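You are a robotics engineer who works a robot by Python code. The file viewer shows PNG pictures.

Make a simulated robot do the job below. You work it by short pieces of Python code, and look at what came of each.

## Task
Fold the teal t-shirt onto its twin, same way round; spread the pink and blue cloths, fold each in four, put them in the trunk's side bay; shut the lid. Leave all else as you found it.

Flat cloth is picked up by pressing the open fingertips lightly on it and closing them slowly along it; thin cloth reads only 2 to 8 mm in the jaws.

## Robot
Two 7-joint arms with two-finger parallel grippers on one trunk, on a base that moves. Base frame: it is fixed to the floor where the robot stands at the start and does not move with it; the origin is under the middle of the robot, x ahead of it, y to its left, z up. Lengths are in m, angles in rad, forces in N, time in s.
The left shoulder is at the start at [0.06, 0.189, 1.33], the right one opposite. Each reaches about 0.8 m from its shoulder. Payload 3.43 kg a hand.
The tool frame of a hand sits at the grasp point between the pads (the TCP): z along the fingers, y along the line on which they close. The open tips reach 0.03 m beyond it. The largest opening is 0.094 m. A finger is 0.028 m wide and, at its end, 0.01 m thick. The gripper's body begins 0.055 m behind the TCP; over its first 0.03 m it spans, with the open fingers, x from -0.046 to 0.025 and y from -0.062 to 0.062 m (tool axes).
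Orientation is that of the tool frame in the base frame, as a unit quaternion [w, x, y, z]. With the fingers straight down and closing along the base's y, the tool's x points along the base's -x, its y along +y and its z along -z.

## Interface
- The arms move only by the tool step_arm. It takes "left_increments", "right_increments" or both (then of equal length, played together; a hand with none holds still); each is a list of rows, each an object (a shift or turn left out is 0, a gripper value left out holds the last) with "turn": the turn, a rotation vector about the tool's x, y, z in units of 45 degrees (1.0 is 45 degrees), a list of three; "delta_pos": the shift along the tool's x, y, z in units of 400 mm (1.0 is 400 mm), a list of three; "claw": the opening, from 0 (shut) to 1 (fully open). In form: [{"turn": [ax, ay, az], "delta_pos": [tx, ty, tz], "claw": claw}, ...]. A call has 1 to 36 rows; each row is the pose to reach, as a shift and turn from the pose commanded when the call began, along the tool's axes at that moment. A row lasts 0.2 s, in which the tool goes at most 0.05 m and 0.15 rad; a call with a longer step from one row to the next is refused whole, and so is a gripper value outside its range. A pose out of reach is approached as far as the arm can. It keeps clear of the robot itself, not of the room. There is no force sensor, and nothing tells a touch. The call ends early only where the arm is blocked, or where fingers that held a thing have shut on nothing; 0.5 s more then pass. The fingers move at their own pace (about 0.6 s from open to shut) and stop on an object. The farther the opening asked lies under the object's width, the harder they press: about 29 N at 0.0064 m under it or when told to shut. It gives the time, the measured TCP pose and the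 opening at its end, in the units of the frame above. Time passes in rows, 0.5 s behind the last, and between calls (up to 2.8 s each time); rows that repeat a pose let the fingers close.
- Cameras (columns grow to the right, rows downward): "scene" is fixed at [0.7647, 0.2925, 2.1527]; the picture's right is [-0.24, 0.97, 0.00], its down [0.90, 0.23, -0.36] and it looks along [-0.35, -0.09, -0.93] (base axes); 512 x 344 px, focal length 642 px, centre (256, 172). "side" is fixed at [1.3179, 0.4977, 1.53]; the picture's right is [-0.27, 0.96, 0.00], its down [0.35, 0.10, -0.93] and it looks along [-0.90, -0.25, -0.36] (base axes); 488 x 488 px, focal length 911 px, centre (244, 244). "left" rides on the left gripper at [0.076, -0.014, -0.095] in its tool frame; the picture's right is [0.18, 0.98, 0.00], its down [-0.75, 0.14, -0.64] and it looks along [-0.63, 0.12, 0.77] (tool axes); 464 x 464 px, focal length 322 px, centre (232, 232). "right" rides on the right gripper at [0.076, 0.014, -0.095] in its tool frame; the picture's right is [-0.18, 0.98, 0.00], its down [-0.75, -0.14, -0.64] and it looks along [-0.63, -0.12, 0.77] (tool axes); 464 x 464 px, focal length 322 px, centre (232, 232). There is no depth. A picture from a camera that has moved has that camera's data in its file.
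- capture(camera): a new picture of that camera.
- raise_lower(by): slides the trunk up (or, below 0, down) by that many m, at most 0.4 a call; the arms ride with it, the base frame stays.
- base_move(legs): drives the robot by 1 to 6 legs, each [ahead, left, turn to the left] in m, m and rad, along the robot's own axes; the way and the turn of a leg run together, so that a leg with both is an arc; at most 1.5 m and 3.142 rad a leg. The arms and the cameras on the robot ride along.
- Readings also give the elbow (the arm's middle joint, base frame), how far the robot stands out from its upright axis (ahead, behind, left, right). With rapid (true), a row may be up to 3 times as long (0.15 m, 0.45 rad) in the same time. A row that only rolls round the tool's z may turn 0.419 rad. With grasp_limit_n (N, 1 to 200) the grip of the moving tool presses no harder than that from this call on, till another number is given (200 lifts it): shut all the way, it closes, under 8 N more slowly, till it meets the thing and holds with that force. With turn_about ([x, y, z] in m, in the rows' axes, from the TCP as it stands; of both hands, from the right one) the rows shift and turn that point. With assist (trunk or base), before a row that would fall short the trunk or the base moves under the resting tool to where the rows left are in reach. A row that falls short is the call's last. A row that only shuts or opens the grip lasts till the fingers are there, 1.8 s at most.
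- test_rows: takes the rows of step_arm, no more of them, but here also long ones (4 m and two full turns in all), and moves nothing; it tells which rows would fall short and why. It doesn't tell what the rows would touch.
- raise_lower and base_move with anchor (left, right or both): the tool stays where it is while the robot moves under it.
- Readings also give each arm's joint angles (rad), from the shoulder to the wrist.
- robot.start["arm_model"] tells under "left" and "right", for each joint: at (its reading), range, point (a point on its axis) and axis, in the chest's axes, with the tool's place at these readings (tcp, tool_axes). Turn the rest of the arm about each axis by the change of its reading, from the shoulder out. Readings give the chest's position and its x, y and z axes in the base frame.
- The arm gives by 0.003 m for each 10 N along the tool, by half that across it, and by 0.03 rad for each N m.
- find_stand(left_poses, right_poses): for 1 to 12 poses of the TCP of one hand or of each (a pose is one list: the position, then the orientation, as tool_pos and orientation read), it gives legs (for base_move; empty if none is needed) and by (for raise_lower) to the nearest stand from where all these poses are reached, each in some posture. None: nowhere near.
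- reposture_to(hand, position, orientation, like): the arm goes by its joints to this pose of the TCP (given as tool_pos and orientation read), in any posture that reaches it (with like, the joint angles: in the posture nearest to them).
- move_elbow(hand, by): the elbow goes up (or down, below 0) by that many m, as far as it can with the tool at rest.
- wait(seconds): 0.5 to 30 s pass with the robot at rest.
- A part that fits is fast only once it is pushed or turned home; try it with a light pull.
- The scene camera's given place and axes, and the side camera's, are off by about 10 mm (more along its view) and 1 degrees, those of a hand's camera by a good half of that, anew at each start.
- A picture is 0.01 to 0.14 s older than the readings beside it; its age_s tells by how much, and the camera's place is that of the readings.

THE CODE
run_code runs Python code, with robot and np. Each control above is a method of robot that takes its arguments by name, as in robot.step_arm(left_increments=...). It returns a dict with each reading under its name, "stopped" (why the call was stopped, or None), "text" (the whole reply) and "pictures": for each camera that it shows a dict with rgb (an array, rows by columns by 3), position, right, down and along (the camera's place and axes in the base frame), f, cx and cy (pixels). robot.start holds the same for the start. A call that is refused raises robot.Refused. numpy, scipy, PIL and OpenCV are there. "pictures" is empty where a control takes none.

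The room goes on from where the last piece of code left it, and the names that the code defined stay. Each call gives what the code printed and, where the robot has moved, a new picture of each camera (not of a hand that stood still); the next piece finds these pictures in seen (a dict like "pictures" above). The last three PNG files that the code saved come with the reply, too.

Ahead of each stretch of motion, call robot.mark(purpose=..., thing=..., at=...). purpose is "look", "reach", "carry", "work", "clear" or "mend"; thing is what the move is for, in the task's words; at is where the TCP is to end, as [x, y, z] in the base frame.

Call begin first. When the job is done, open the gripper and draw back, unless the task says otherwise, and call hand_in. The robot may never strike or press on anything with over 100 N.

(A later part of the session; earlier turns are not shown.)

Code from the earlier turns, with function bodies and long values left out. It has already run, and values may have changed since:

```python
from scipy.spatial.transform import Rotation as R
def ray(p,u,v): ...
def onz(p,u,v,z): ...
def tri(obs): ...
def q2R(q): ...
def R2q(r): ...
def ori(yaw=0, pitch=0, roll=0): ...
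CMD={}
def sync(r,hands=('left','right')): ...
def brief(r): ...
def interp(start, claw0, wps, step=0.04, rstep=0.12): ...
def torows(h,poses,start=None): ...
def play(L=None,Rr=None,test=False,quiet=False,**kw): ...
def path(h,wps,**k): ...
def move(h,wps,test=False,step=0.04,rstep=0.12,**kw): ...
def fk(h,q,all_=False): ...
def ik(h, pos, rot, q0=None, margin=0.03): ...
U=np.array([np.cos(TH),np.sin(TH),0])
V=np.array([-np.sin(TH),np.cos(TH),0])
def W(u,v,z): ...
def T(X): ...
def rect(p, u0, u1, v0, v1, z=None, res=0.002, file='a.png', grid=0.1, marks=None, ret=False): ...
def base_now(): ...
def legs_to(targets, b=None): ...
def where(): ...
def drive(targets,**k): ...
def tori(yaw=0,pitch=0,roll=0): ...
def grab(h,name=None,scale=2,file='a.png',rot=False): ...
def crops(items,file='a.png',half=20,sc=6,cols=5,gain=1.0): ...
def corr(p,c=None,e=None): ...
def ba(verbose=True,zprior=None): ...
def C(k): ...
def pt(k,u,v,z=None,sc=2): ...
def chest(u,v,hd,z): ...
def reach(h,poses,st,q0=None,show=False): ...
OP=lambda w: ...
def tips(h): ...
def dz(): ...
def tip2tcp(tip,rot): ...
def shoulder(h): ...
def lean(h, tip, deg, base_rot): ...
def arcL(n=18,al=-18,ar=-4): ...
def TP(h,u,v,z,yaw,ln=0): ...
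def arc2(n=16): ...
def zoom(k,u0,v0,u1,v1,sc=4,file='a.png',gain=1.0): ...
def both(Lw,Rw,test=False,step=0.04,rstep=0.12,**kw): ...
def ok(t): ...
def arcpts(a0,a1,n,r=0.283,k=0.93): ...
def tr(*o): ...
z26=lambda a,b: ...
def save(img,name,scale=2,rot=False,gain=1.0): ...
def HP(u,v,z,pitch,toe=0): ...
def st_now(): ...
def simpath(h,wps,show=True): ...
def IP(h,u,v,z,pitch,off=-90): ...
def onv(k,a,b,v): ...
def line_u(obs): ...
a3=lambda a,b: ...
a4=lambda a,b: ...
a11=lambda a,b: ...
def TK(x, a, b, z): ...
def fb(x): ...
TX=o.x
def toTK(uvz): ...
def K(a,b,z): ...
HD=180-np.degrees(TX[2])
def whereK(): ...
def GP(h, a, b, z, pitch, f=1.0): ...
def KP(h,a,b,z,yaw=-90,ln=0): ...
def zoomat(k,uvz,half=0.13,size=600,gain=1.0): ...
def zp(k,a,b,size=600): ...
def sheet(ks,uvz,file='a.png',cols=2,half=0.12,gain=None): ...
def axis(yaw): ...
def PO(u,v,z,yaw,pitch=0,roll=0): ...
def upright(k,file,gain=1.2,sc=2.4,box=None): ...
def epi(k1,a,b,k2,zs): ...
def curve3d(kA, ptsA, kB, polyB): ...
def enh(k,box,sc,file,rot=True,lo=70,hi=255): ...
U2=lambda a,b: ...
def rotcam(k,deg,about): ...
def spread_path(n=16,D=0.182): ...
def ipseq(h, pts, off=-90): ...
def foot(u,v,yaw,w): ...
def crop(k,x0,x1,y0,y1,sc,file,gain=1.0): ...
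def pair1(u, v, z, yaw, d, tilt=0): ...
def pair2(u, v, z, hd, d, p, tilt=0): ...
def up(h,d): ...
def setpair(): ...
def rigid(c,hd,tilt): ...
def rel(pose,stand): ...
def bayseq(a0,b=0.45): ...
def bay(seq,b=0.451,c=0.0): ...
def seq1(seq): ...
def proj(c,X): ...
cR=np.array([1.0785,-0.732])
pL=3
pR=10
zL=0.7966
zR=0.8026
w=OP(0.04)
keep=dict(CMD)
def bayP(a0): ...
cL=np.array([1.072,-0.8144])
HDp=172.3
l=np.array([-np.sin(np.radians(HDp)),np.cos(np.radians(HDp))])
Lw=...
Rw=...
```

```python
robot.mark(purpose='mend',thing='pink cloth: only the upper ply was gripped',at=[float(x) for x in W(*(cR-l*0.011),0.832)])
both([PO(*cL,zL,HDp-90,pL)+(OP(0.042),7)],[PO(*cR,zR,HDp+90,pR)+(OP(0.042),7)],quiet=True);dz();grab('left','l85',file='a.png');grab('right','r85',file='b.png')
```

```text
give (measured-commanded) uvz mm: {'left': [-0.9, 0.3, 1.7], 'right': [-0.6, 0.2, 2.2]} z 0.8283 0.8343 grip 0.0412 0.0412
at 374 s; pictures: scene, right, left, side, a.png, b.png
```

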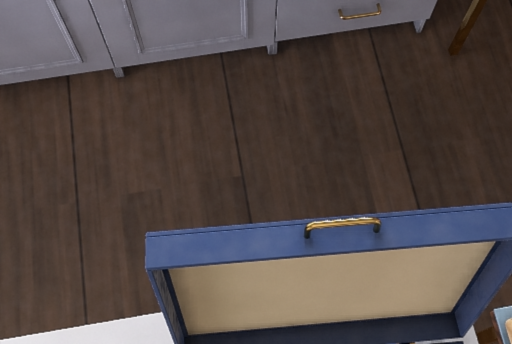

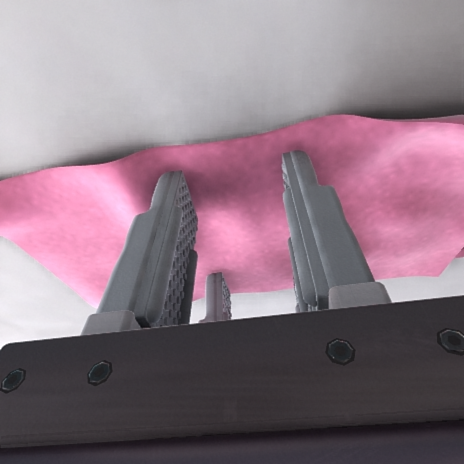

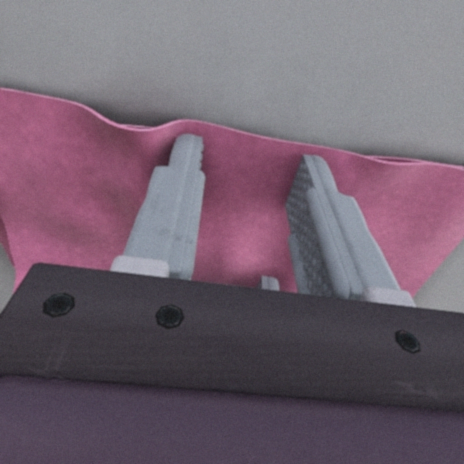

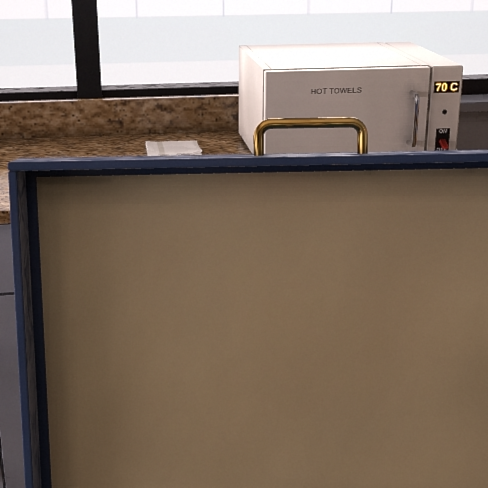

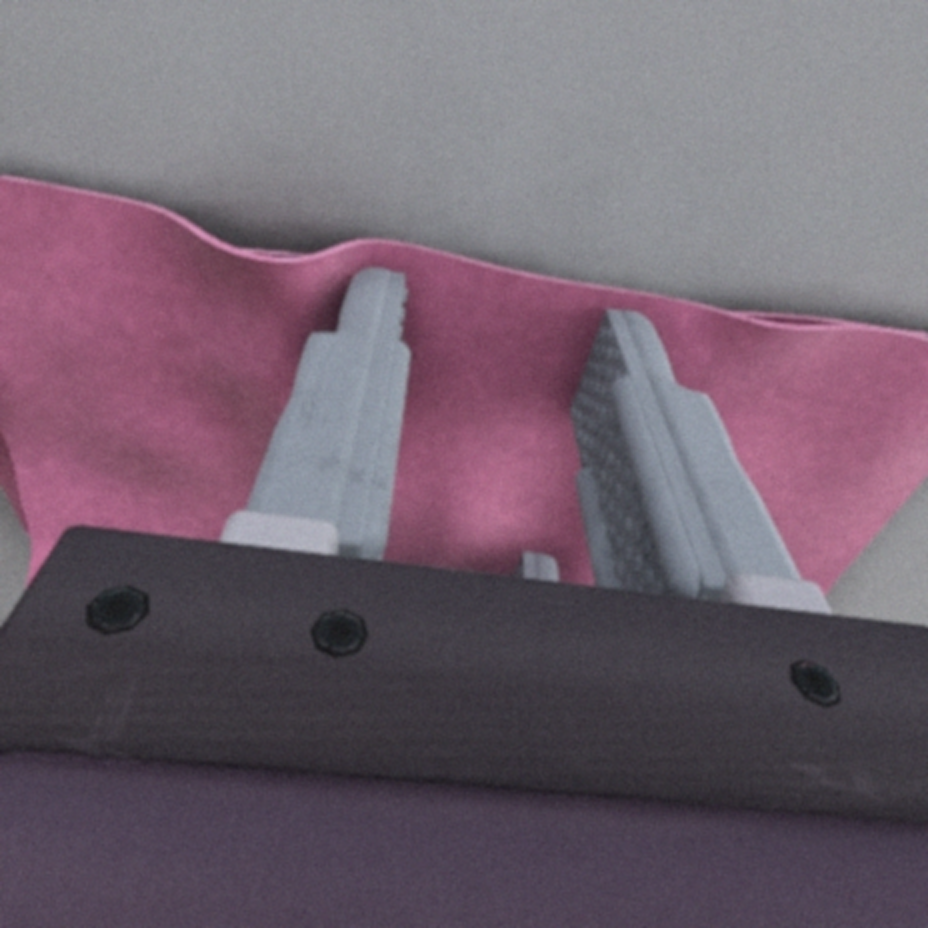

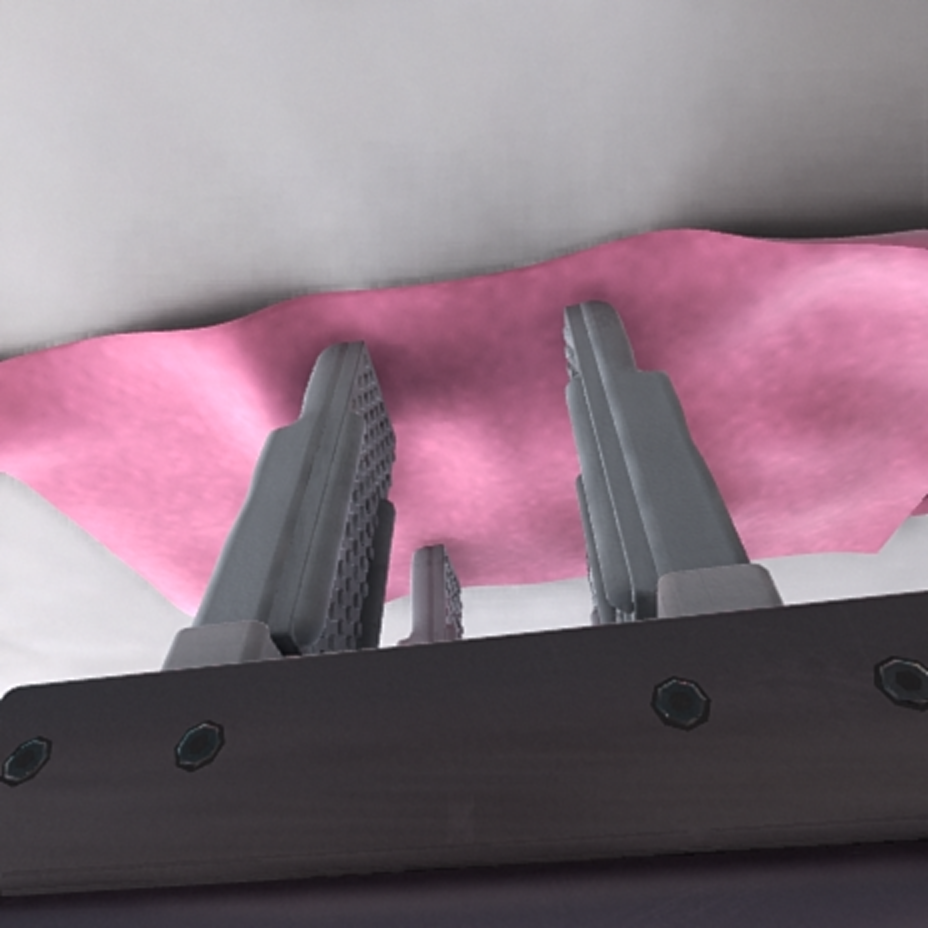

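```python
f=np.array([np.cos(np.radians(HDp)),np.sin(np.radians(HDp))])
def loc(k,x,y,c,z=0.803):
    q=pt(k,x,y,z)[:2]-c;return round(q@f,4),round(-(q@l),4)
for k,c_ in(('r85',cR),):
    for x,y in[(240,318),(300,297),(345,290),(440,283),(520,268),(590,250),(680,229),(345,341),(590,300)]: print(k,x,y,'ahead,right',loc(k,x,y,c_))
cb=np.array([0.902,-0.428])
for x,y in[(345,298),(590,265),(345,341),(590,300)]:
    q=pt('r71',x,y,0.803)[:2]-cb;print('blue',q.round(4))
rect(C('r85'),0.93,1.23,-0.86,-0.68,z=0.803,res=0.0003,grid=0.02,marks=tips('right'),file='a.png')
rect(C('l85'),0.93,1.23,-0.87,-0.69,z=0.80,res=0.0003,grid=0.02,marks=tips('left'),file='b.png')
```

```text
r85 240 318 ahead,right (np.float64(0.0451), np.float64(0.0242))
r85 300 297 ahead,right (np.float64(0.0314), np.float64(0.027))
r85 345 290 ahead,right (np.float64(0.0222), np.float64(0.0263))
r85 440 283 ahead,right (np.float64(0.0029), np.float64(0.0248))
r85 520 268 ahead,right (np.float64(-0.0123), np.float64(0.0249))
r85 590 250 ahead,right (np.float64(-0.0263), np.float64(0.0258))
r85 680 229 ahead,right (np.float64(-0.0433), np.float64(0.027))
r85 345 341 ahead,right (np.float64(0.0257), np.float64(0.0147))
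r85 590 300 ahead,right (np.float64(-0.0258), np.float64(0.0146))
blue [-0.025  0.023]
blue [0.024 0.024]
blue [-0.028  0.013]
blue [0.024 0.016]
at 374 s; pictures: a.png, b.png
```

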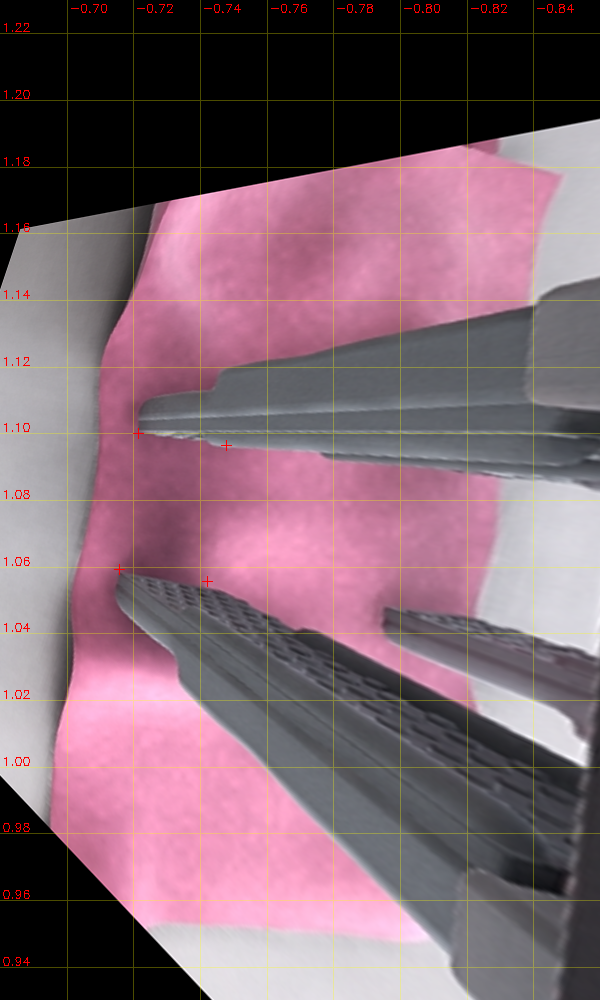

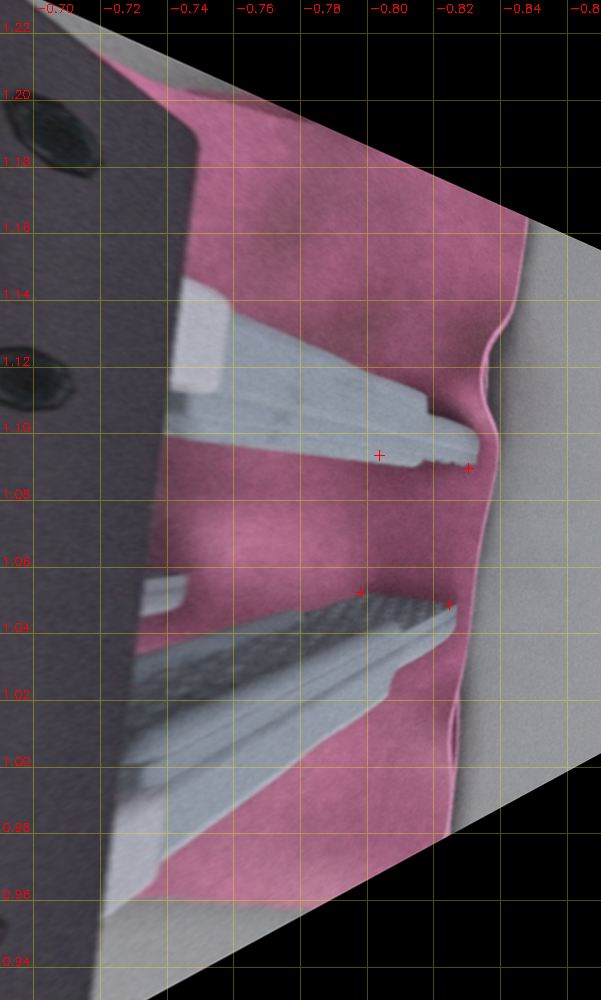

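```python
cR2=cR-l*0.010;zR2=0.8033;zL2=0.7972;w2=OP(0.042)
Lw=[PO(*cL,zL2,HDp-90,pL)+(w2,1),PO(*cL,zL2,HDp-90,pL)+(w2,2),PO(*cL,zL2,HDp-90,pL)+(w2,3),PO(*cL,zL2,HDp-90,pL)+(0.0,8)]
Rw=[PO(*cR,0.809,HDp+90,pR)+(w2,1),PO(*cR2,0.809,HDp+90,pR)+(w2,2),PO(*cR2,zR2,HDp+90,pR)+(w2,3),PO(*cR2,zR2,HDp+90,pR)+(0.0,8)]
both(Lw[:3],Rw[:3],quiet=True);dz();grab('right','r86',file='a.png')
```

```text
give (measured-commanded) uvz mm: {'left': [-0.7, 0.2, 1.2], 'right': [0.2, -0.5, 1.2]} z 0.8284 0.834 grip 0.0416 0.0416
at 375 s; pictures: scene, right, side, a.png
```

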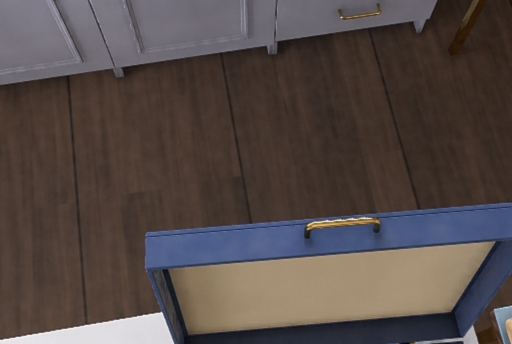

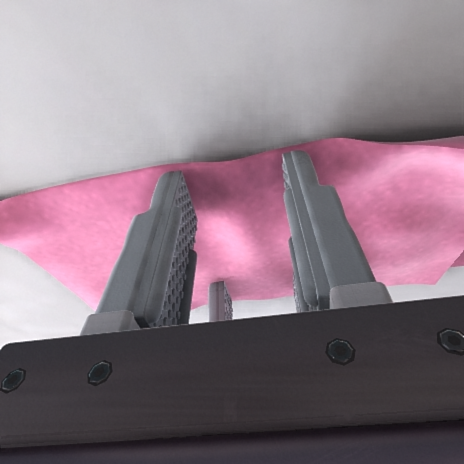

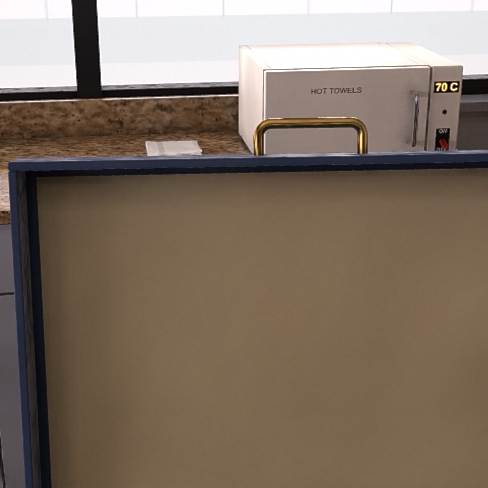

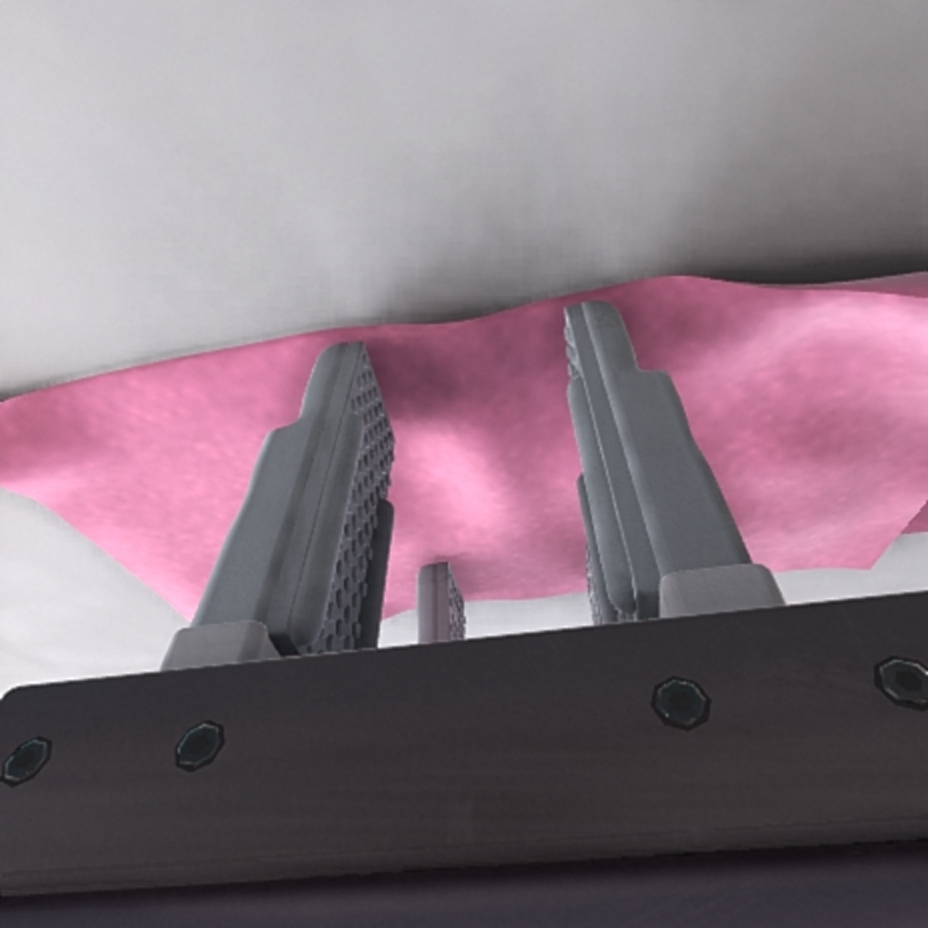

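```python
both(Lw[3:],Rw[3:],quiet=True);dz();grab('left','l87',file='a.png');grab('right','r87',file='b.png')
```

```text
give (measured-commanded) uvz mm: {'left': [-0.6, -0.2, 1.1], 'right': [0.4, -0.1, 1.1]} z 0.8283 0.8339 grip 0.0024 0.0036
at 379 s; pictures: scene, right, left, side, a.png, b.png
```

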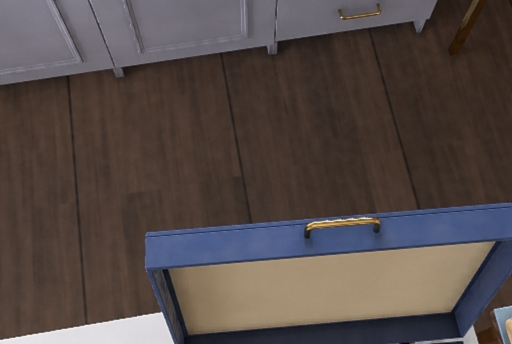

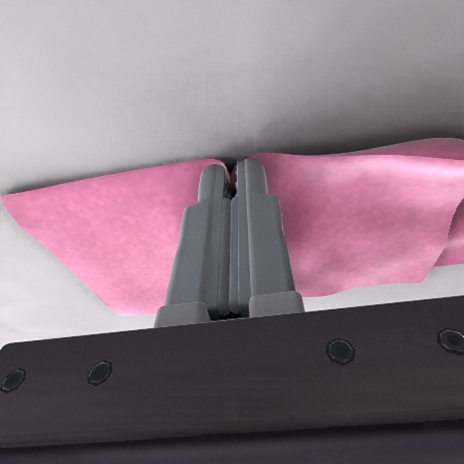

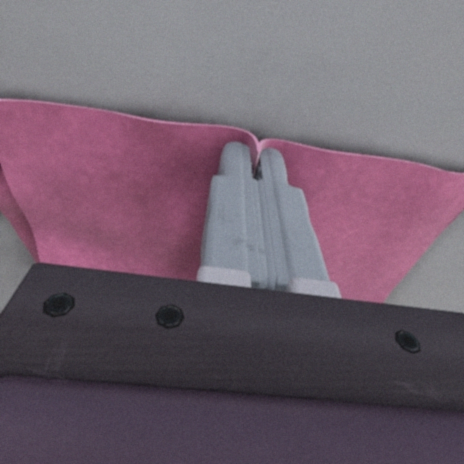

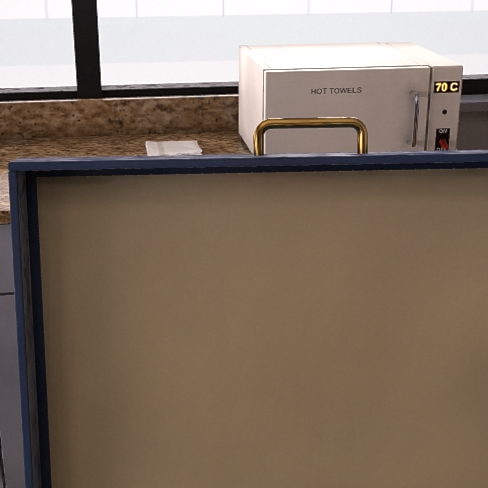

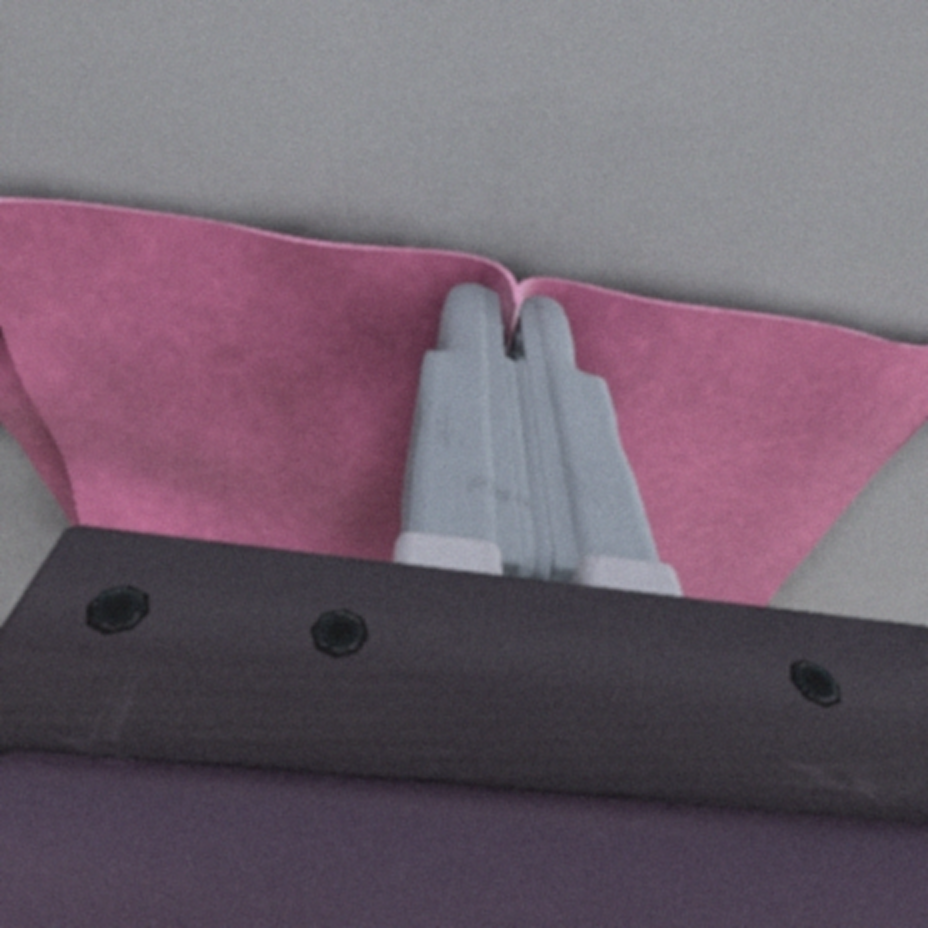

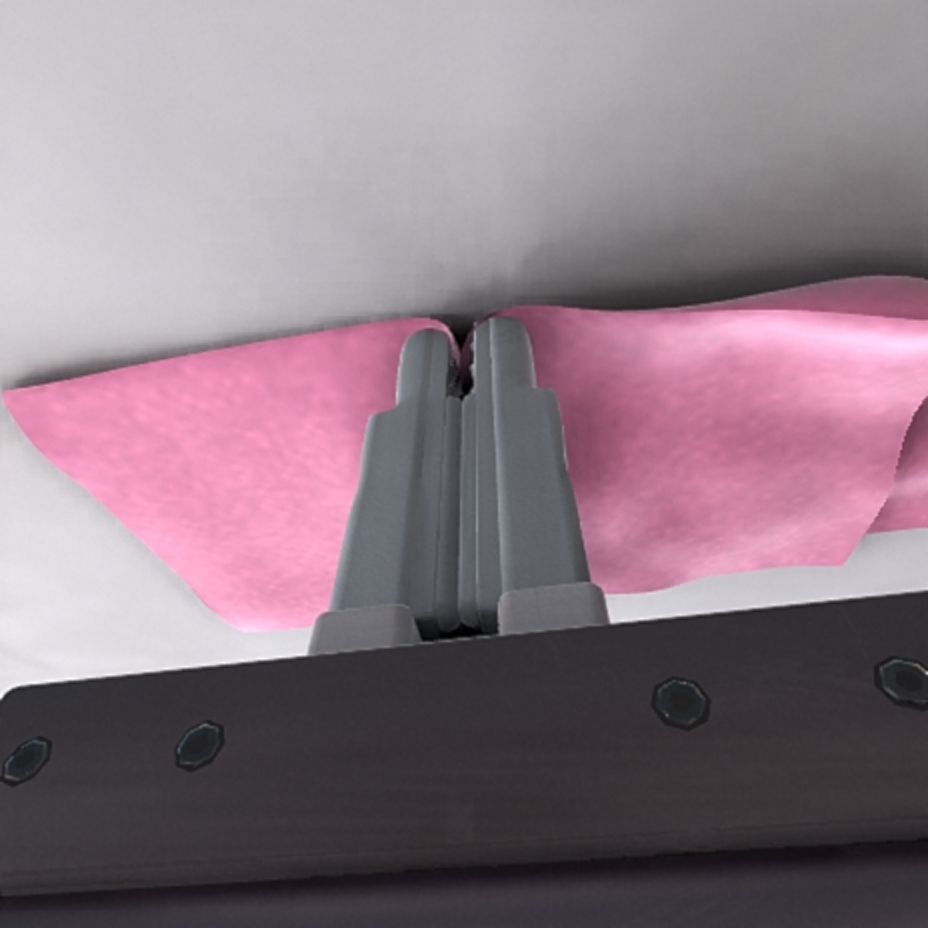

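```python
robot.mark(purpose='work',thing='pink cloth: fold in four',at=[float(x) for x in W(*cL,0.97)])
both([up('left',[0,0,0.05])+(0.0,3)],[up('right',[0,0,0.05])+(0.0,3)],quiet=True);dz();grab('left','l88',file='a.png');grab('right','r88',file='b.png')
```

```text
give (measured-commanded) uvz mm: {'left': [0.6, -0.6, -0.9], 'right': [0.5, -0.9, 0.5]} z 0.8763 0.8833 grip 0.0024 0.0036
at 380 s; pictures: scene, right, left, side, a.png, b.png
```

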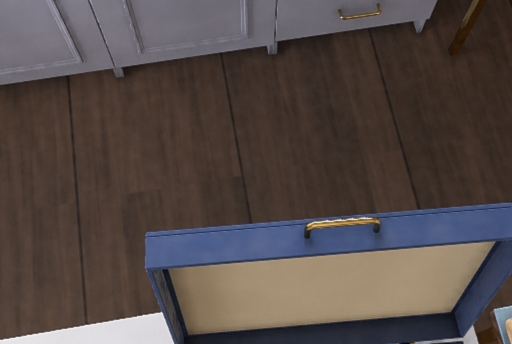

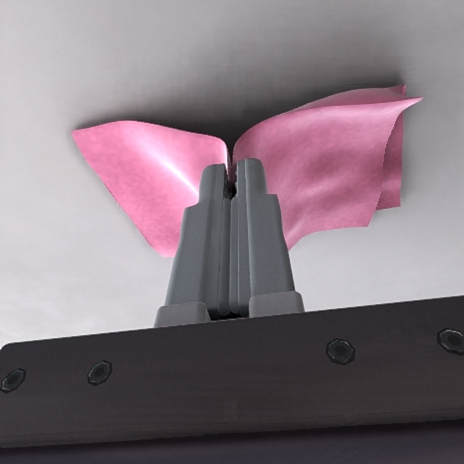

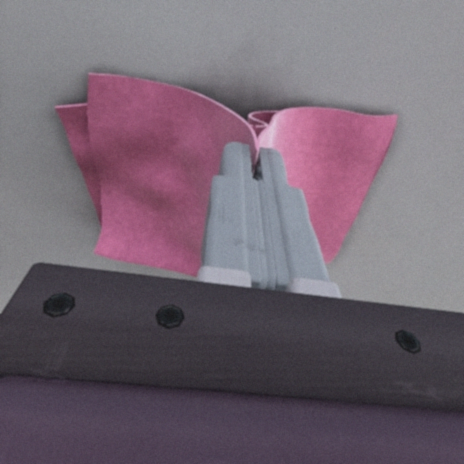

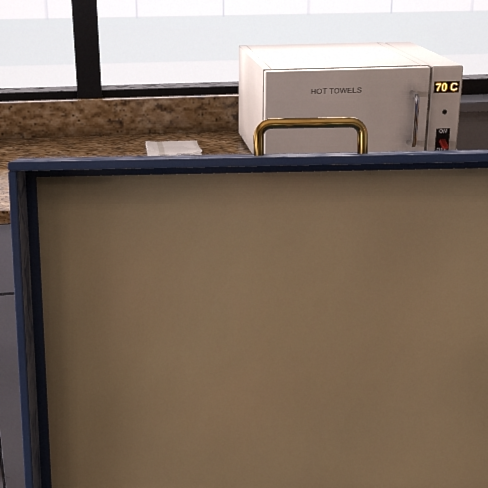

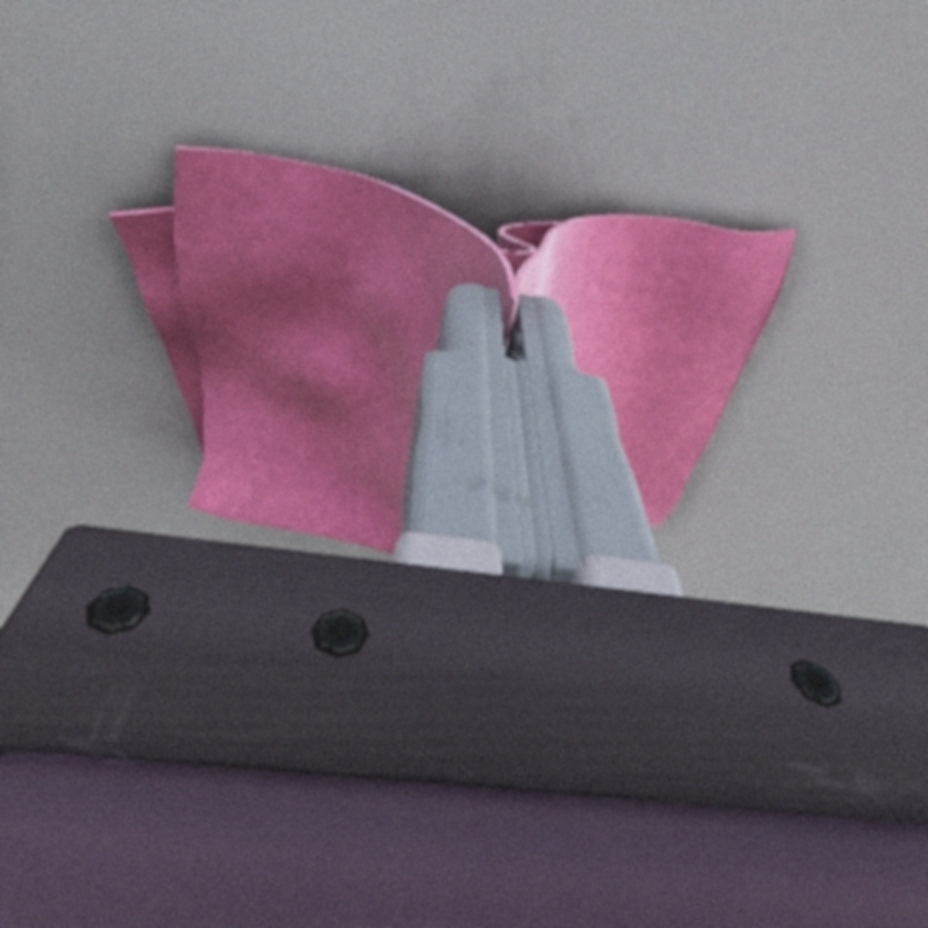

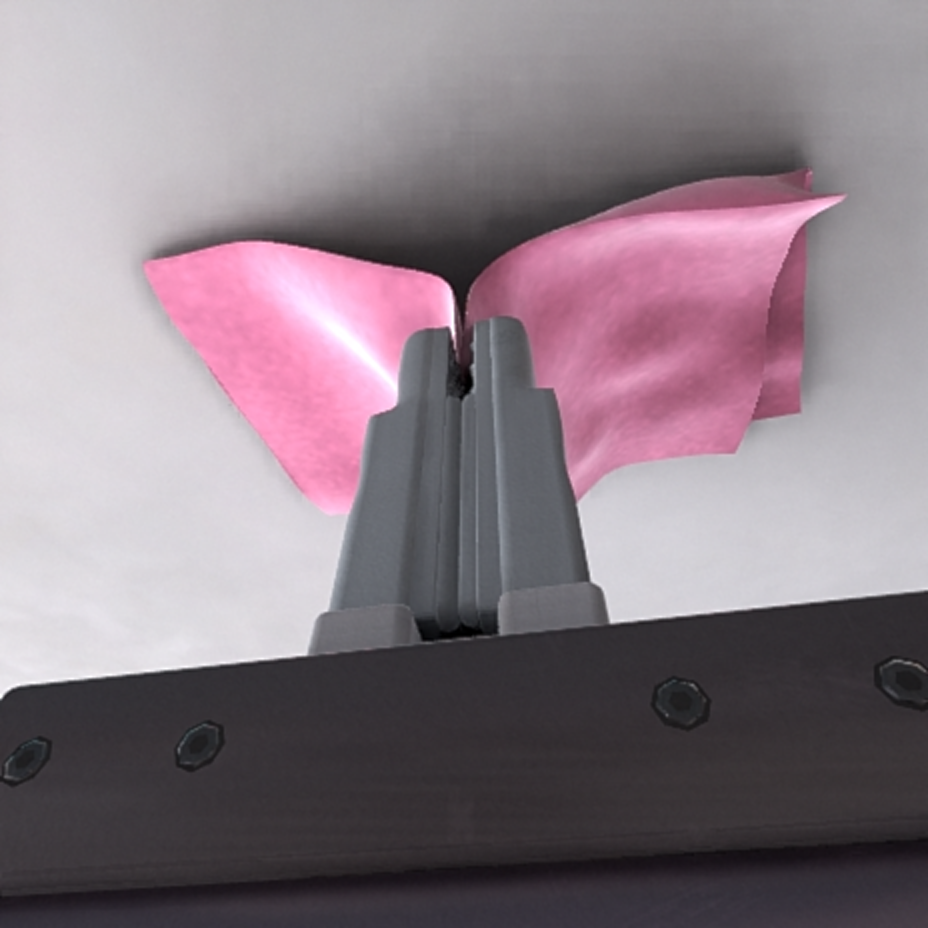

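```python
both([up('left',[0,0,0.10])+(0.0,4)],[up('right',[0,0,0.10])+(0.0,4)],quiet=True);dz();grab('left','l89',file=None);grab('right','r89',file=None);crop('l89',130,350,0,220,4.2,'a.png',1.3);crop('r89',130,350,0,220,4.2,'b.png',1.0)
```

```text
give (measured-commanded) uvz mm: {'left': [-0.3, -1.0, -0.7], 'right': [-0.5, -1.3, -0.4]} z 0.9765 0.9824 grip 0.0024 0.0036
at 382 s; pictures: scene, right, left, side, a.png, b.png
```

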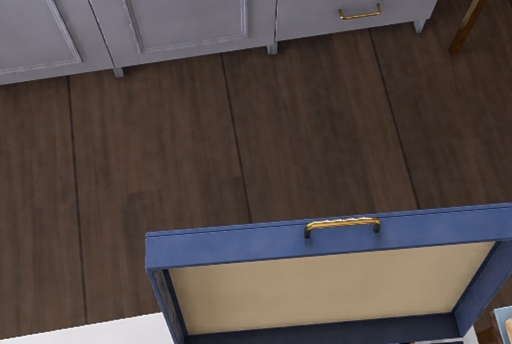

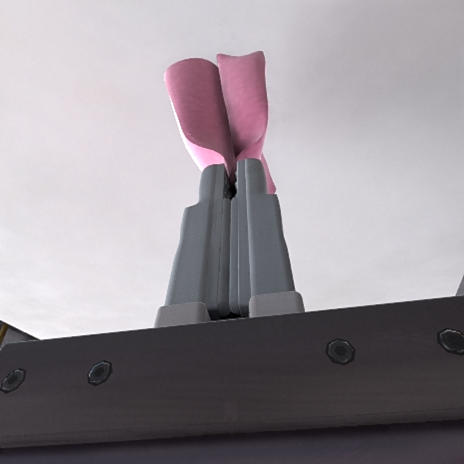

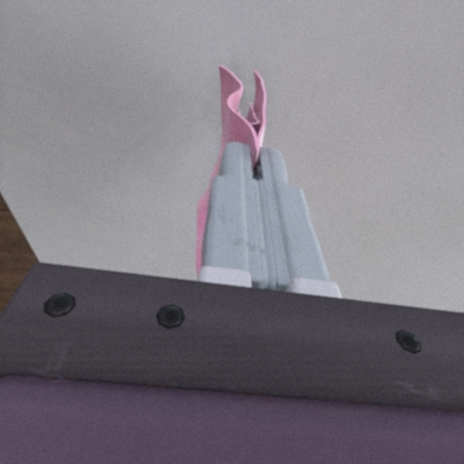

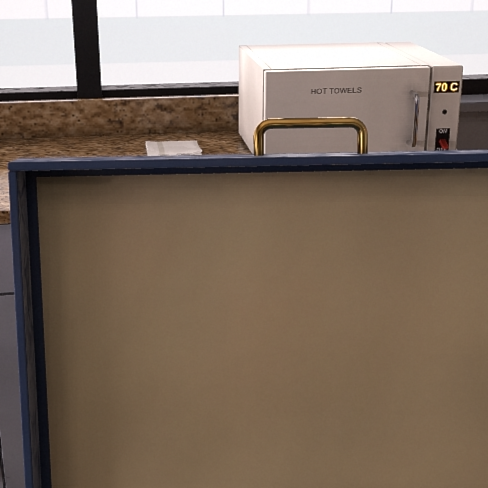

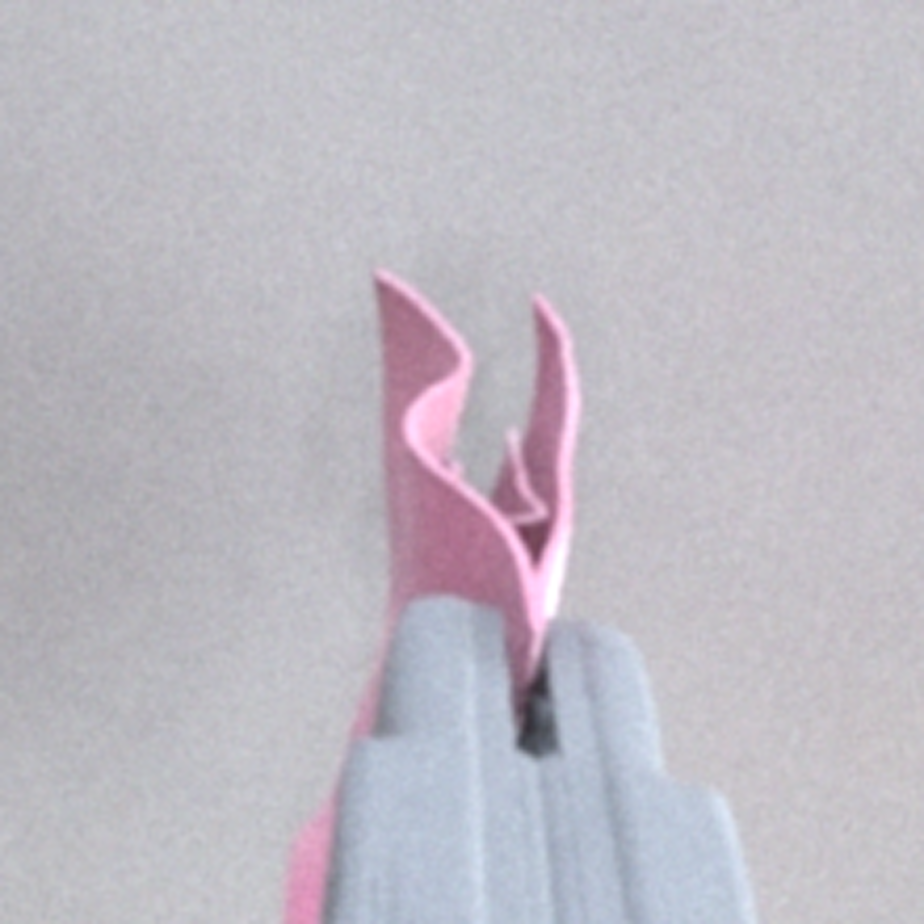

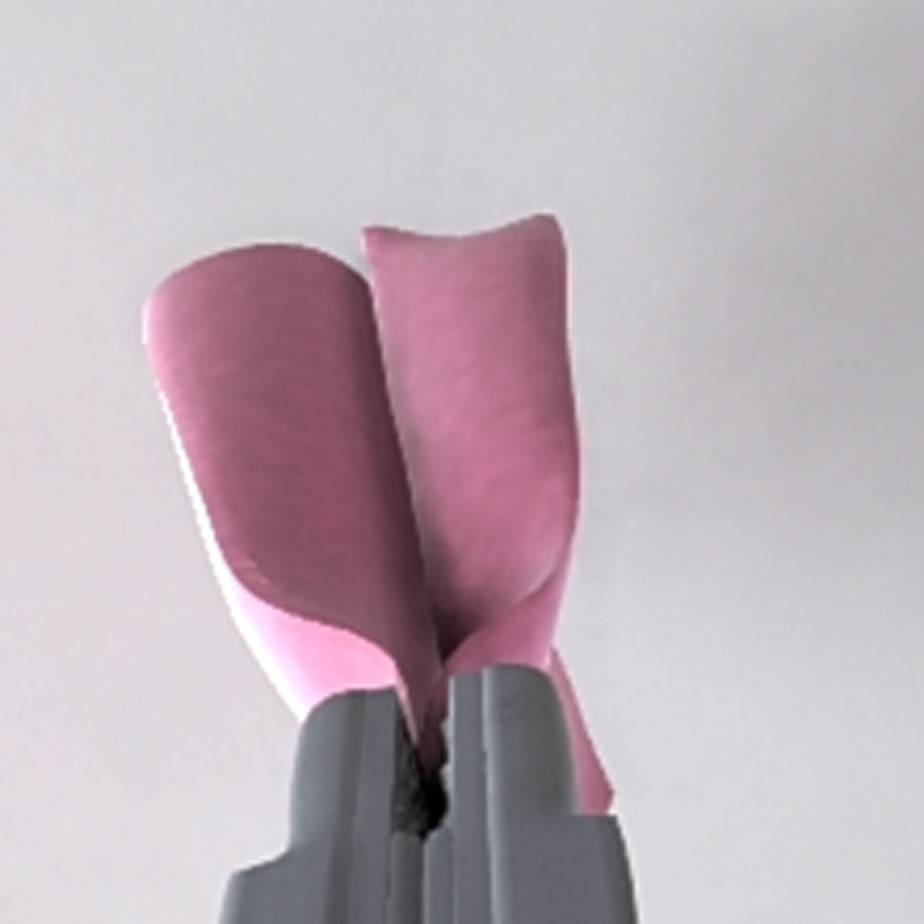

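```python
robot.mark(purpose='mend',thing='pink cloth: catch the sagging inner ply',at=[float(x) for x in CMD['left'][0]-np.array([0,0,0.04])])
F3=f[0]*U+f[1]*V;L3=l[0]*U+l[1]*V
L0=CMD['left'];tipR=CMD['right'][0]+CMD['right'][1].apply([0,0,0.03]);piv=tipR+L3*0.008+np.array([0,0,0.004])
def sag(deg,deep=0.0):
    Q=R.from_rotvec(-F3*np.radians(deg));r=Q*L0[1]
    return (piv+Q.apply(L0[0]-piv)+r.apply([0,0,deep]),r)
Lw=[sag(9)+(0.0,2),sag(18)+(0.0,2)]
if ok(move('left',Lw,test=True)):
    move('left',Lw,quiet=True);dz();grab('left','l90',file=None);grab('right','r90',file=None);crop('l90',130,350,0,220,4.2,'a.png',1.3);crop('r90',130,350,0,220,4.2,'b.png',1.0)
```

```text
every row is in reach
give (measured-commanded) uvz mm: {'left': [-0.1, -1.0, -0.3], 'right': [-0.5, -1.6, -0.4]} z 0.9493 0.9824 grip 0.0024 0.0036
at 383 s; pictures: scene, left, side, a.png, b.png
```

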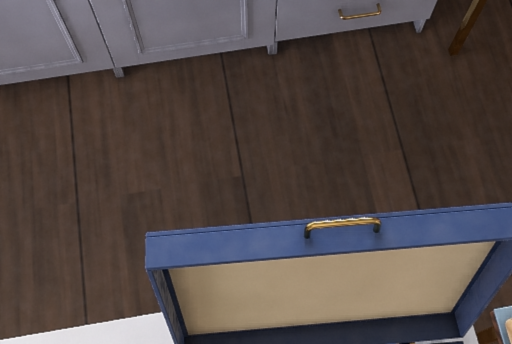

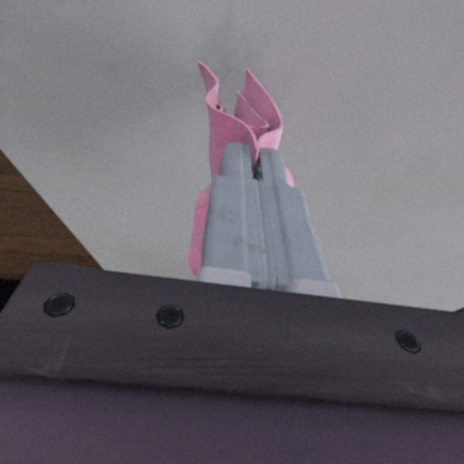

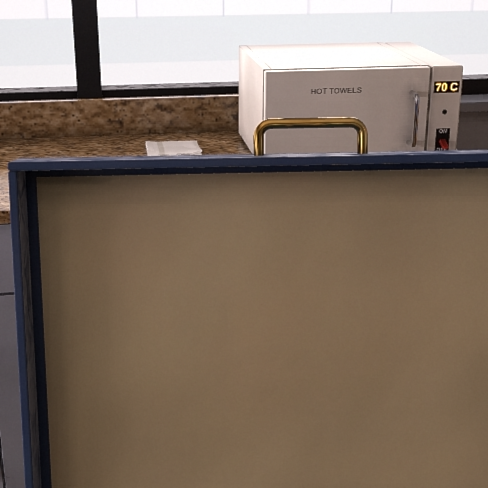

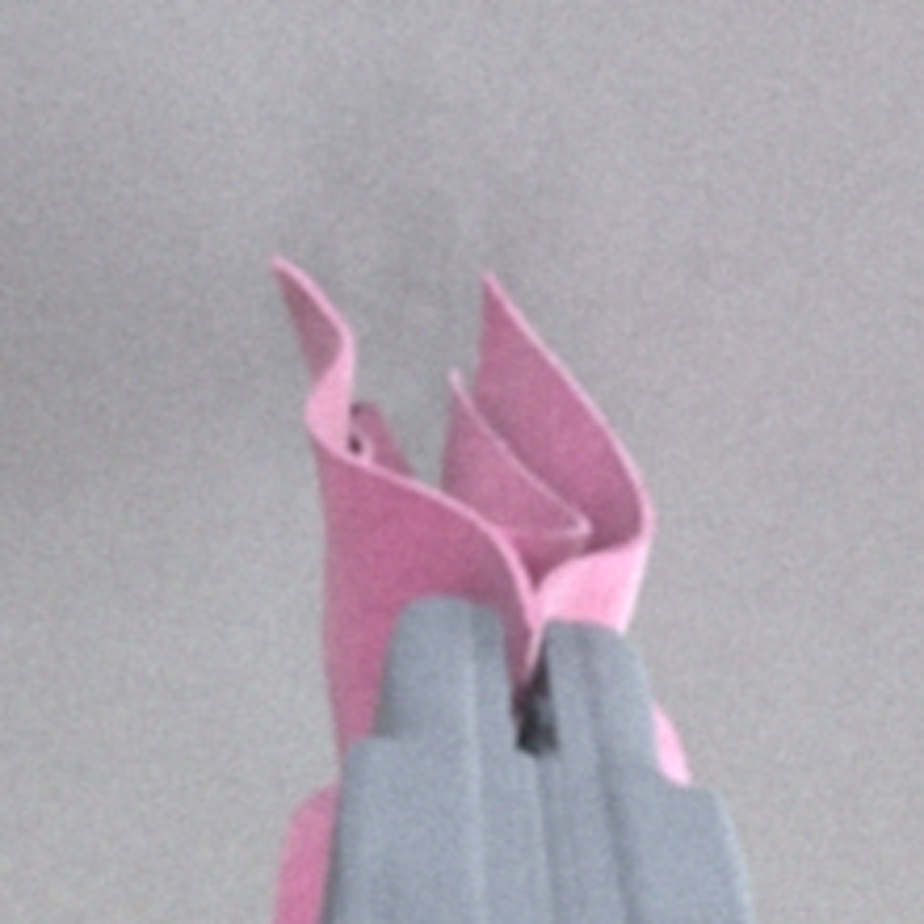

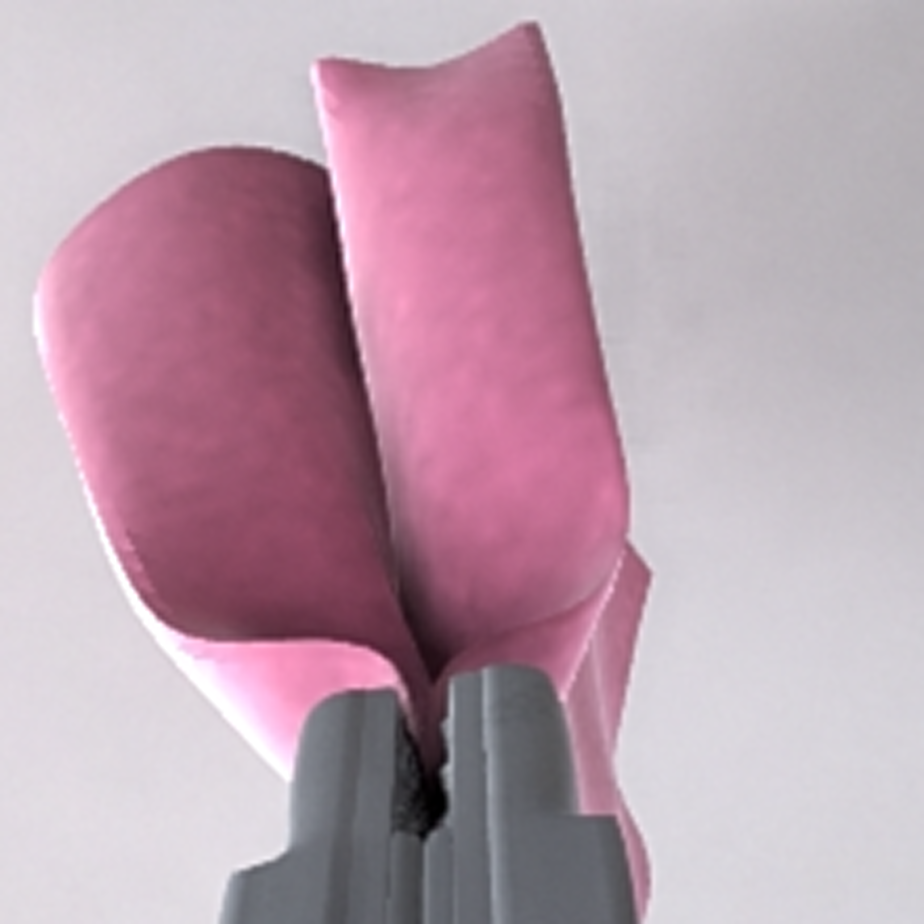

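```python
dzv=np.array([0,0,0.045])
Lw=[(sag(21)[0]+dzv,sag(21)[1],0.0,2),(sag(25)[0]+dzv,sag(25)[1],OP(0.02),3),(sag(25,0.008)[0]+dzv,sag(25)[1],OP(0.02),1)]
Rw=[(CMD['right'][0]+dzv,CMD['right'][1],0.0,n) for n in(2,3,1)]
if ok(both(Lw,Rw,test=True)):
    both(Lw,Rw,quiet=True);piv=piv+dzv;L0=(L0[0]+dzv,L0[1]);dz();grab('left','l91',file=None);grab('right','r91',file='b.png');crop('l91',130,350,0,260,3.6,'a.png',1.3)
```

```text
every row is in reach
give (measured-commanded) uvz mm: {'left': [-0.0, -0.9, -1.2], 'right': [-0.2, -1.3, -0.1]} z 0.9756 1.0277 grip 0.02 0.0036
at 386 s; pictures: scene, right, left, side, b.png, a.png
```

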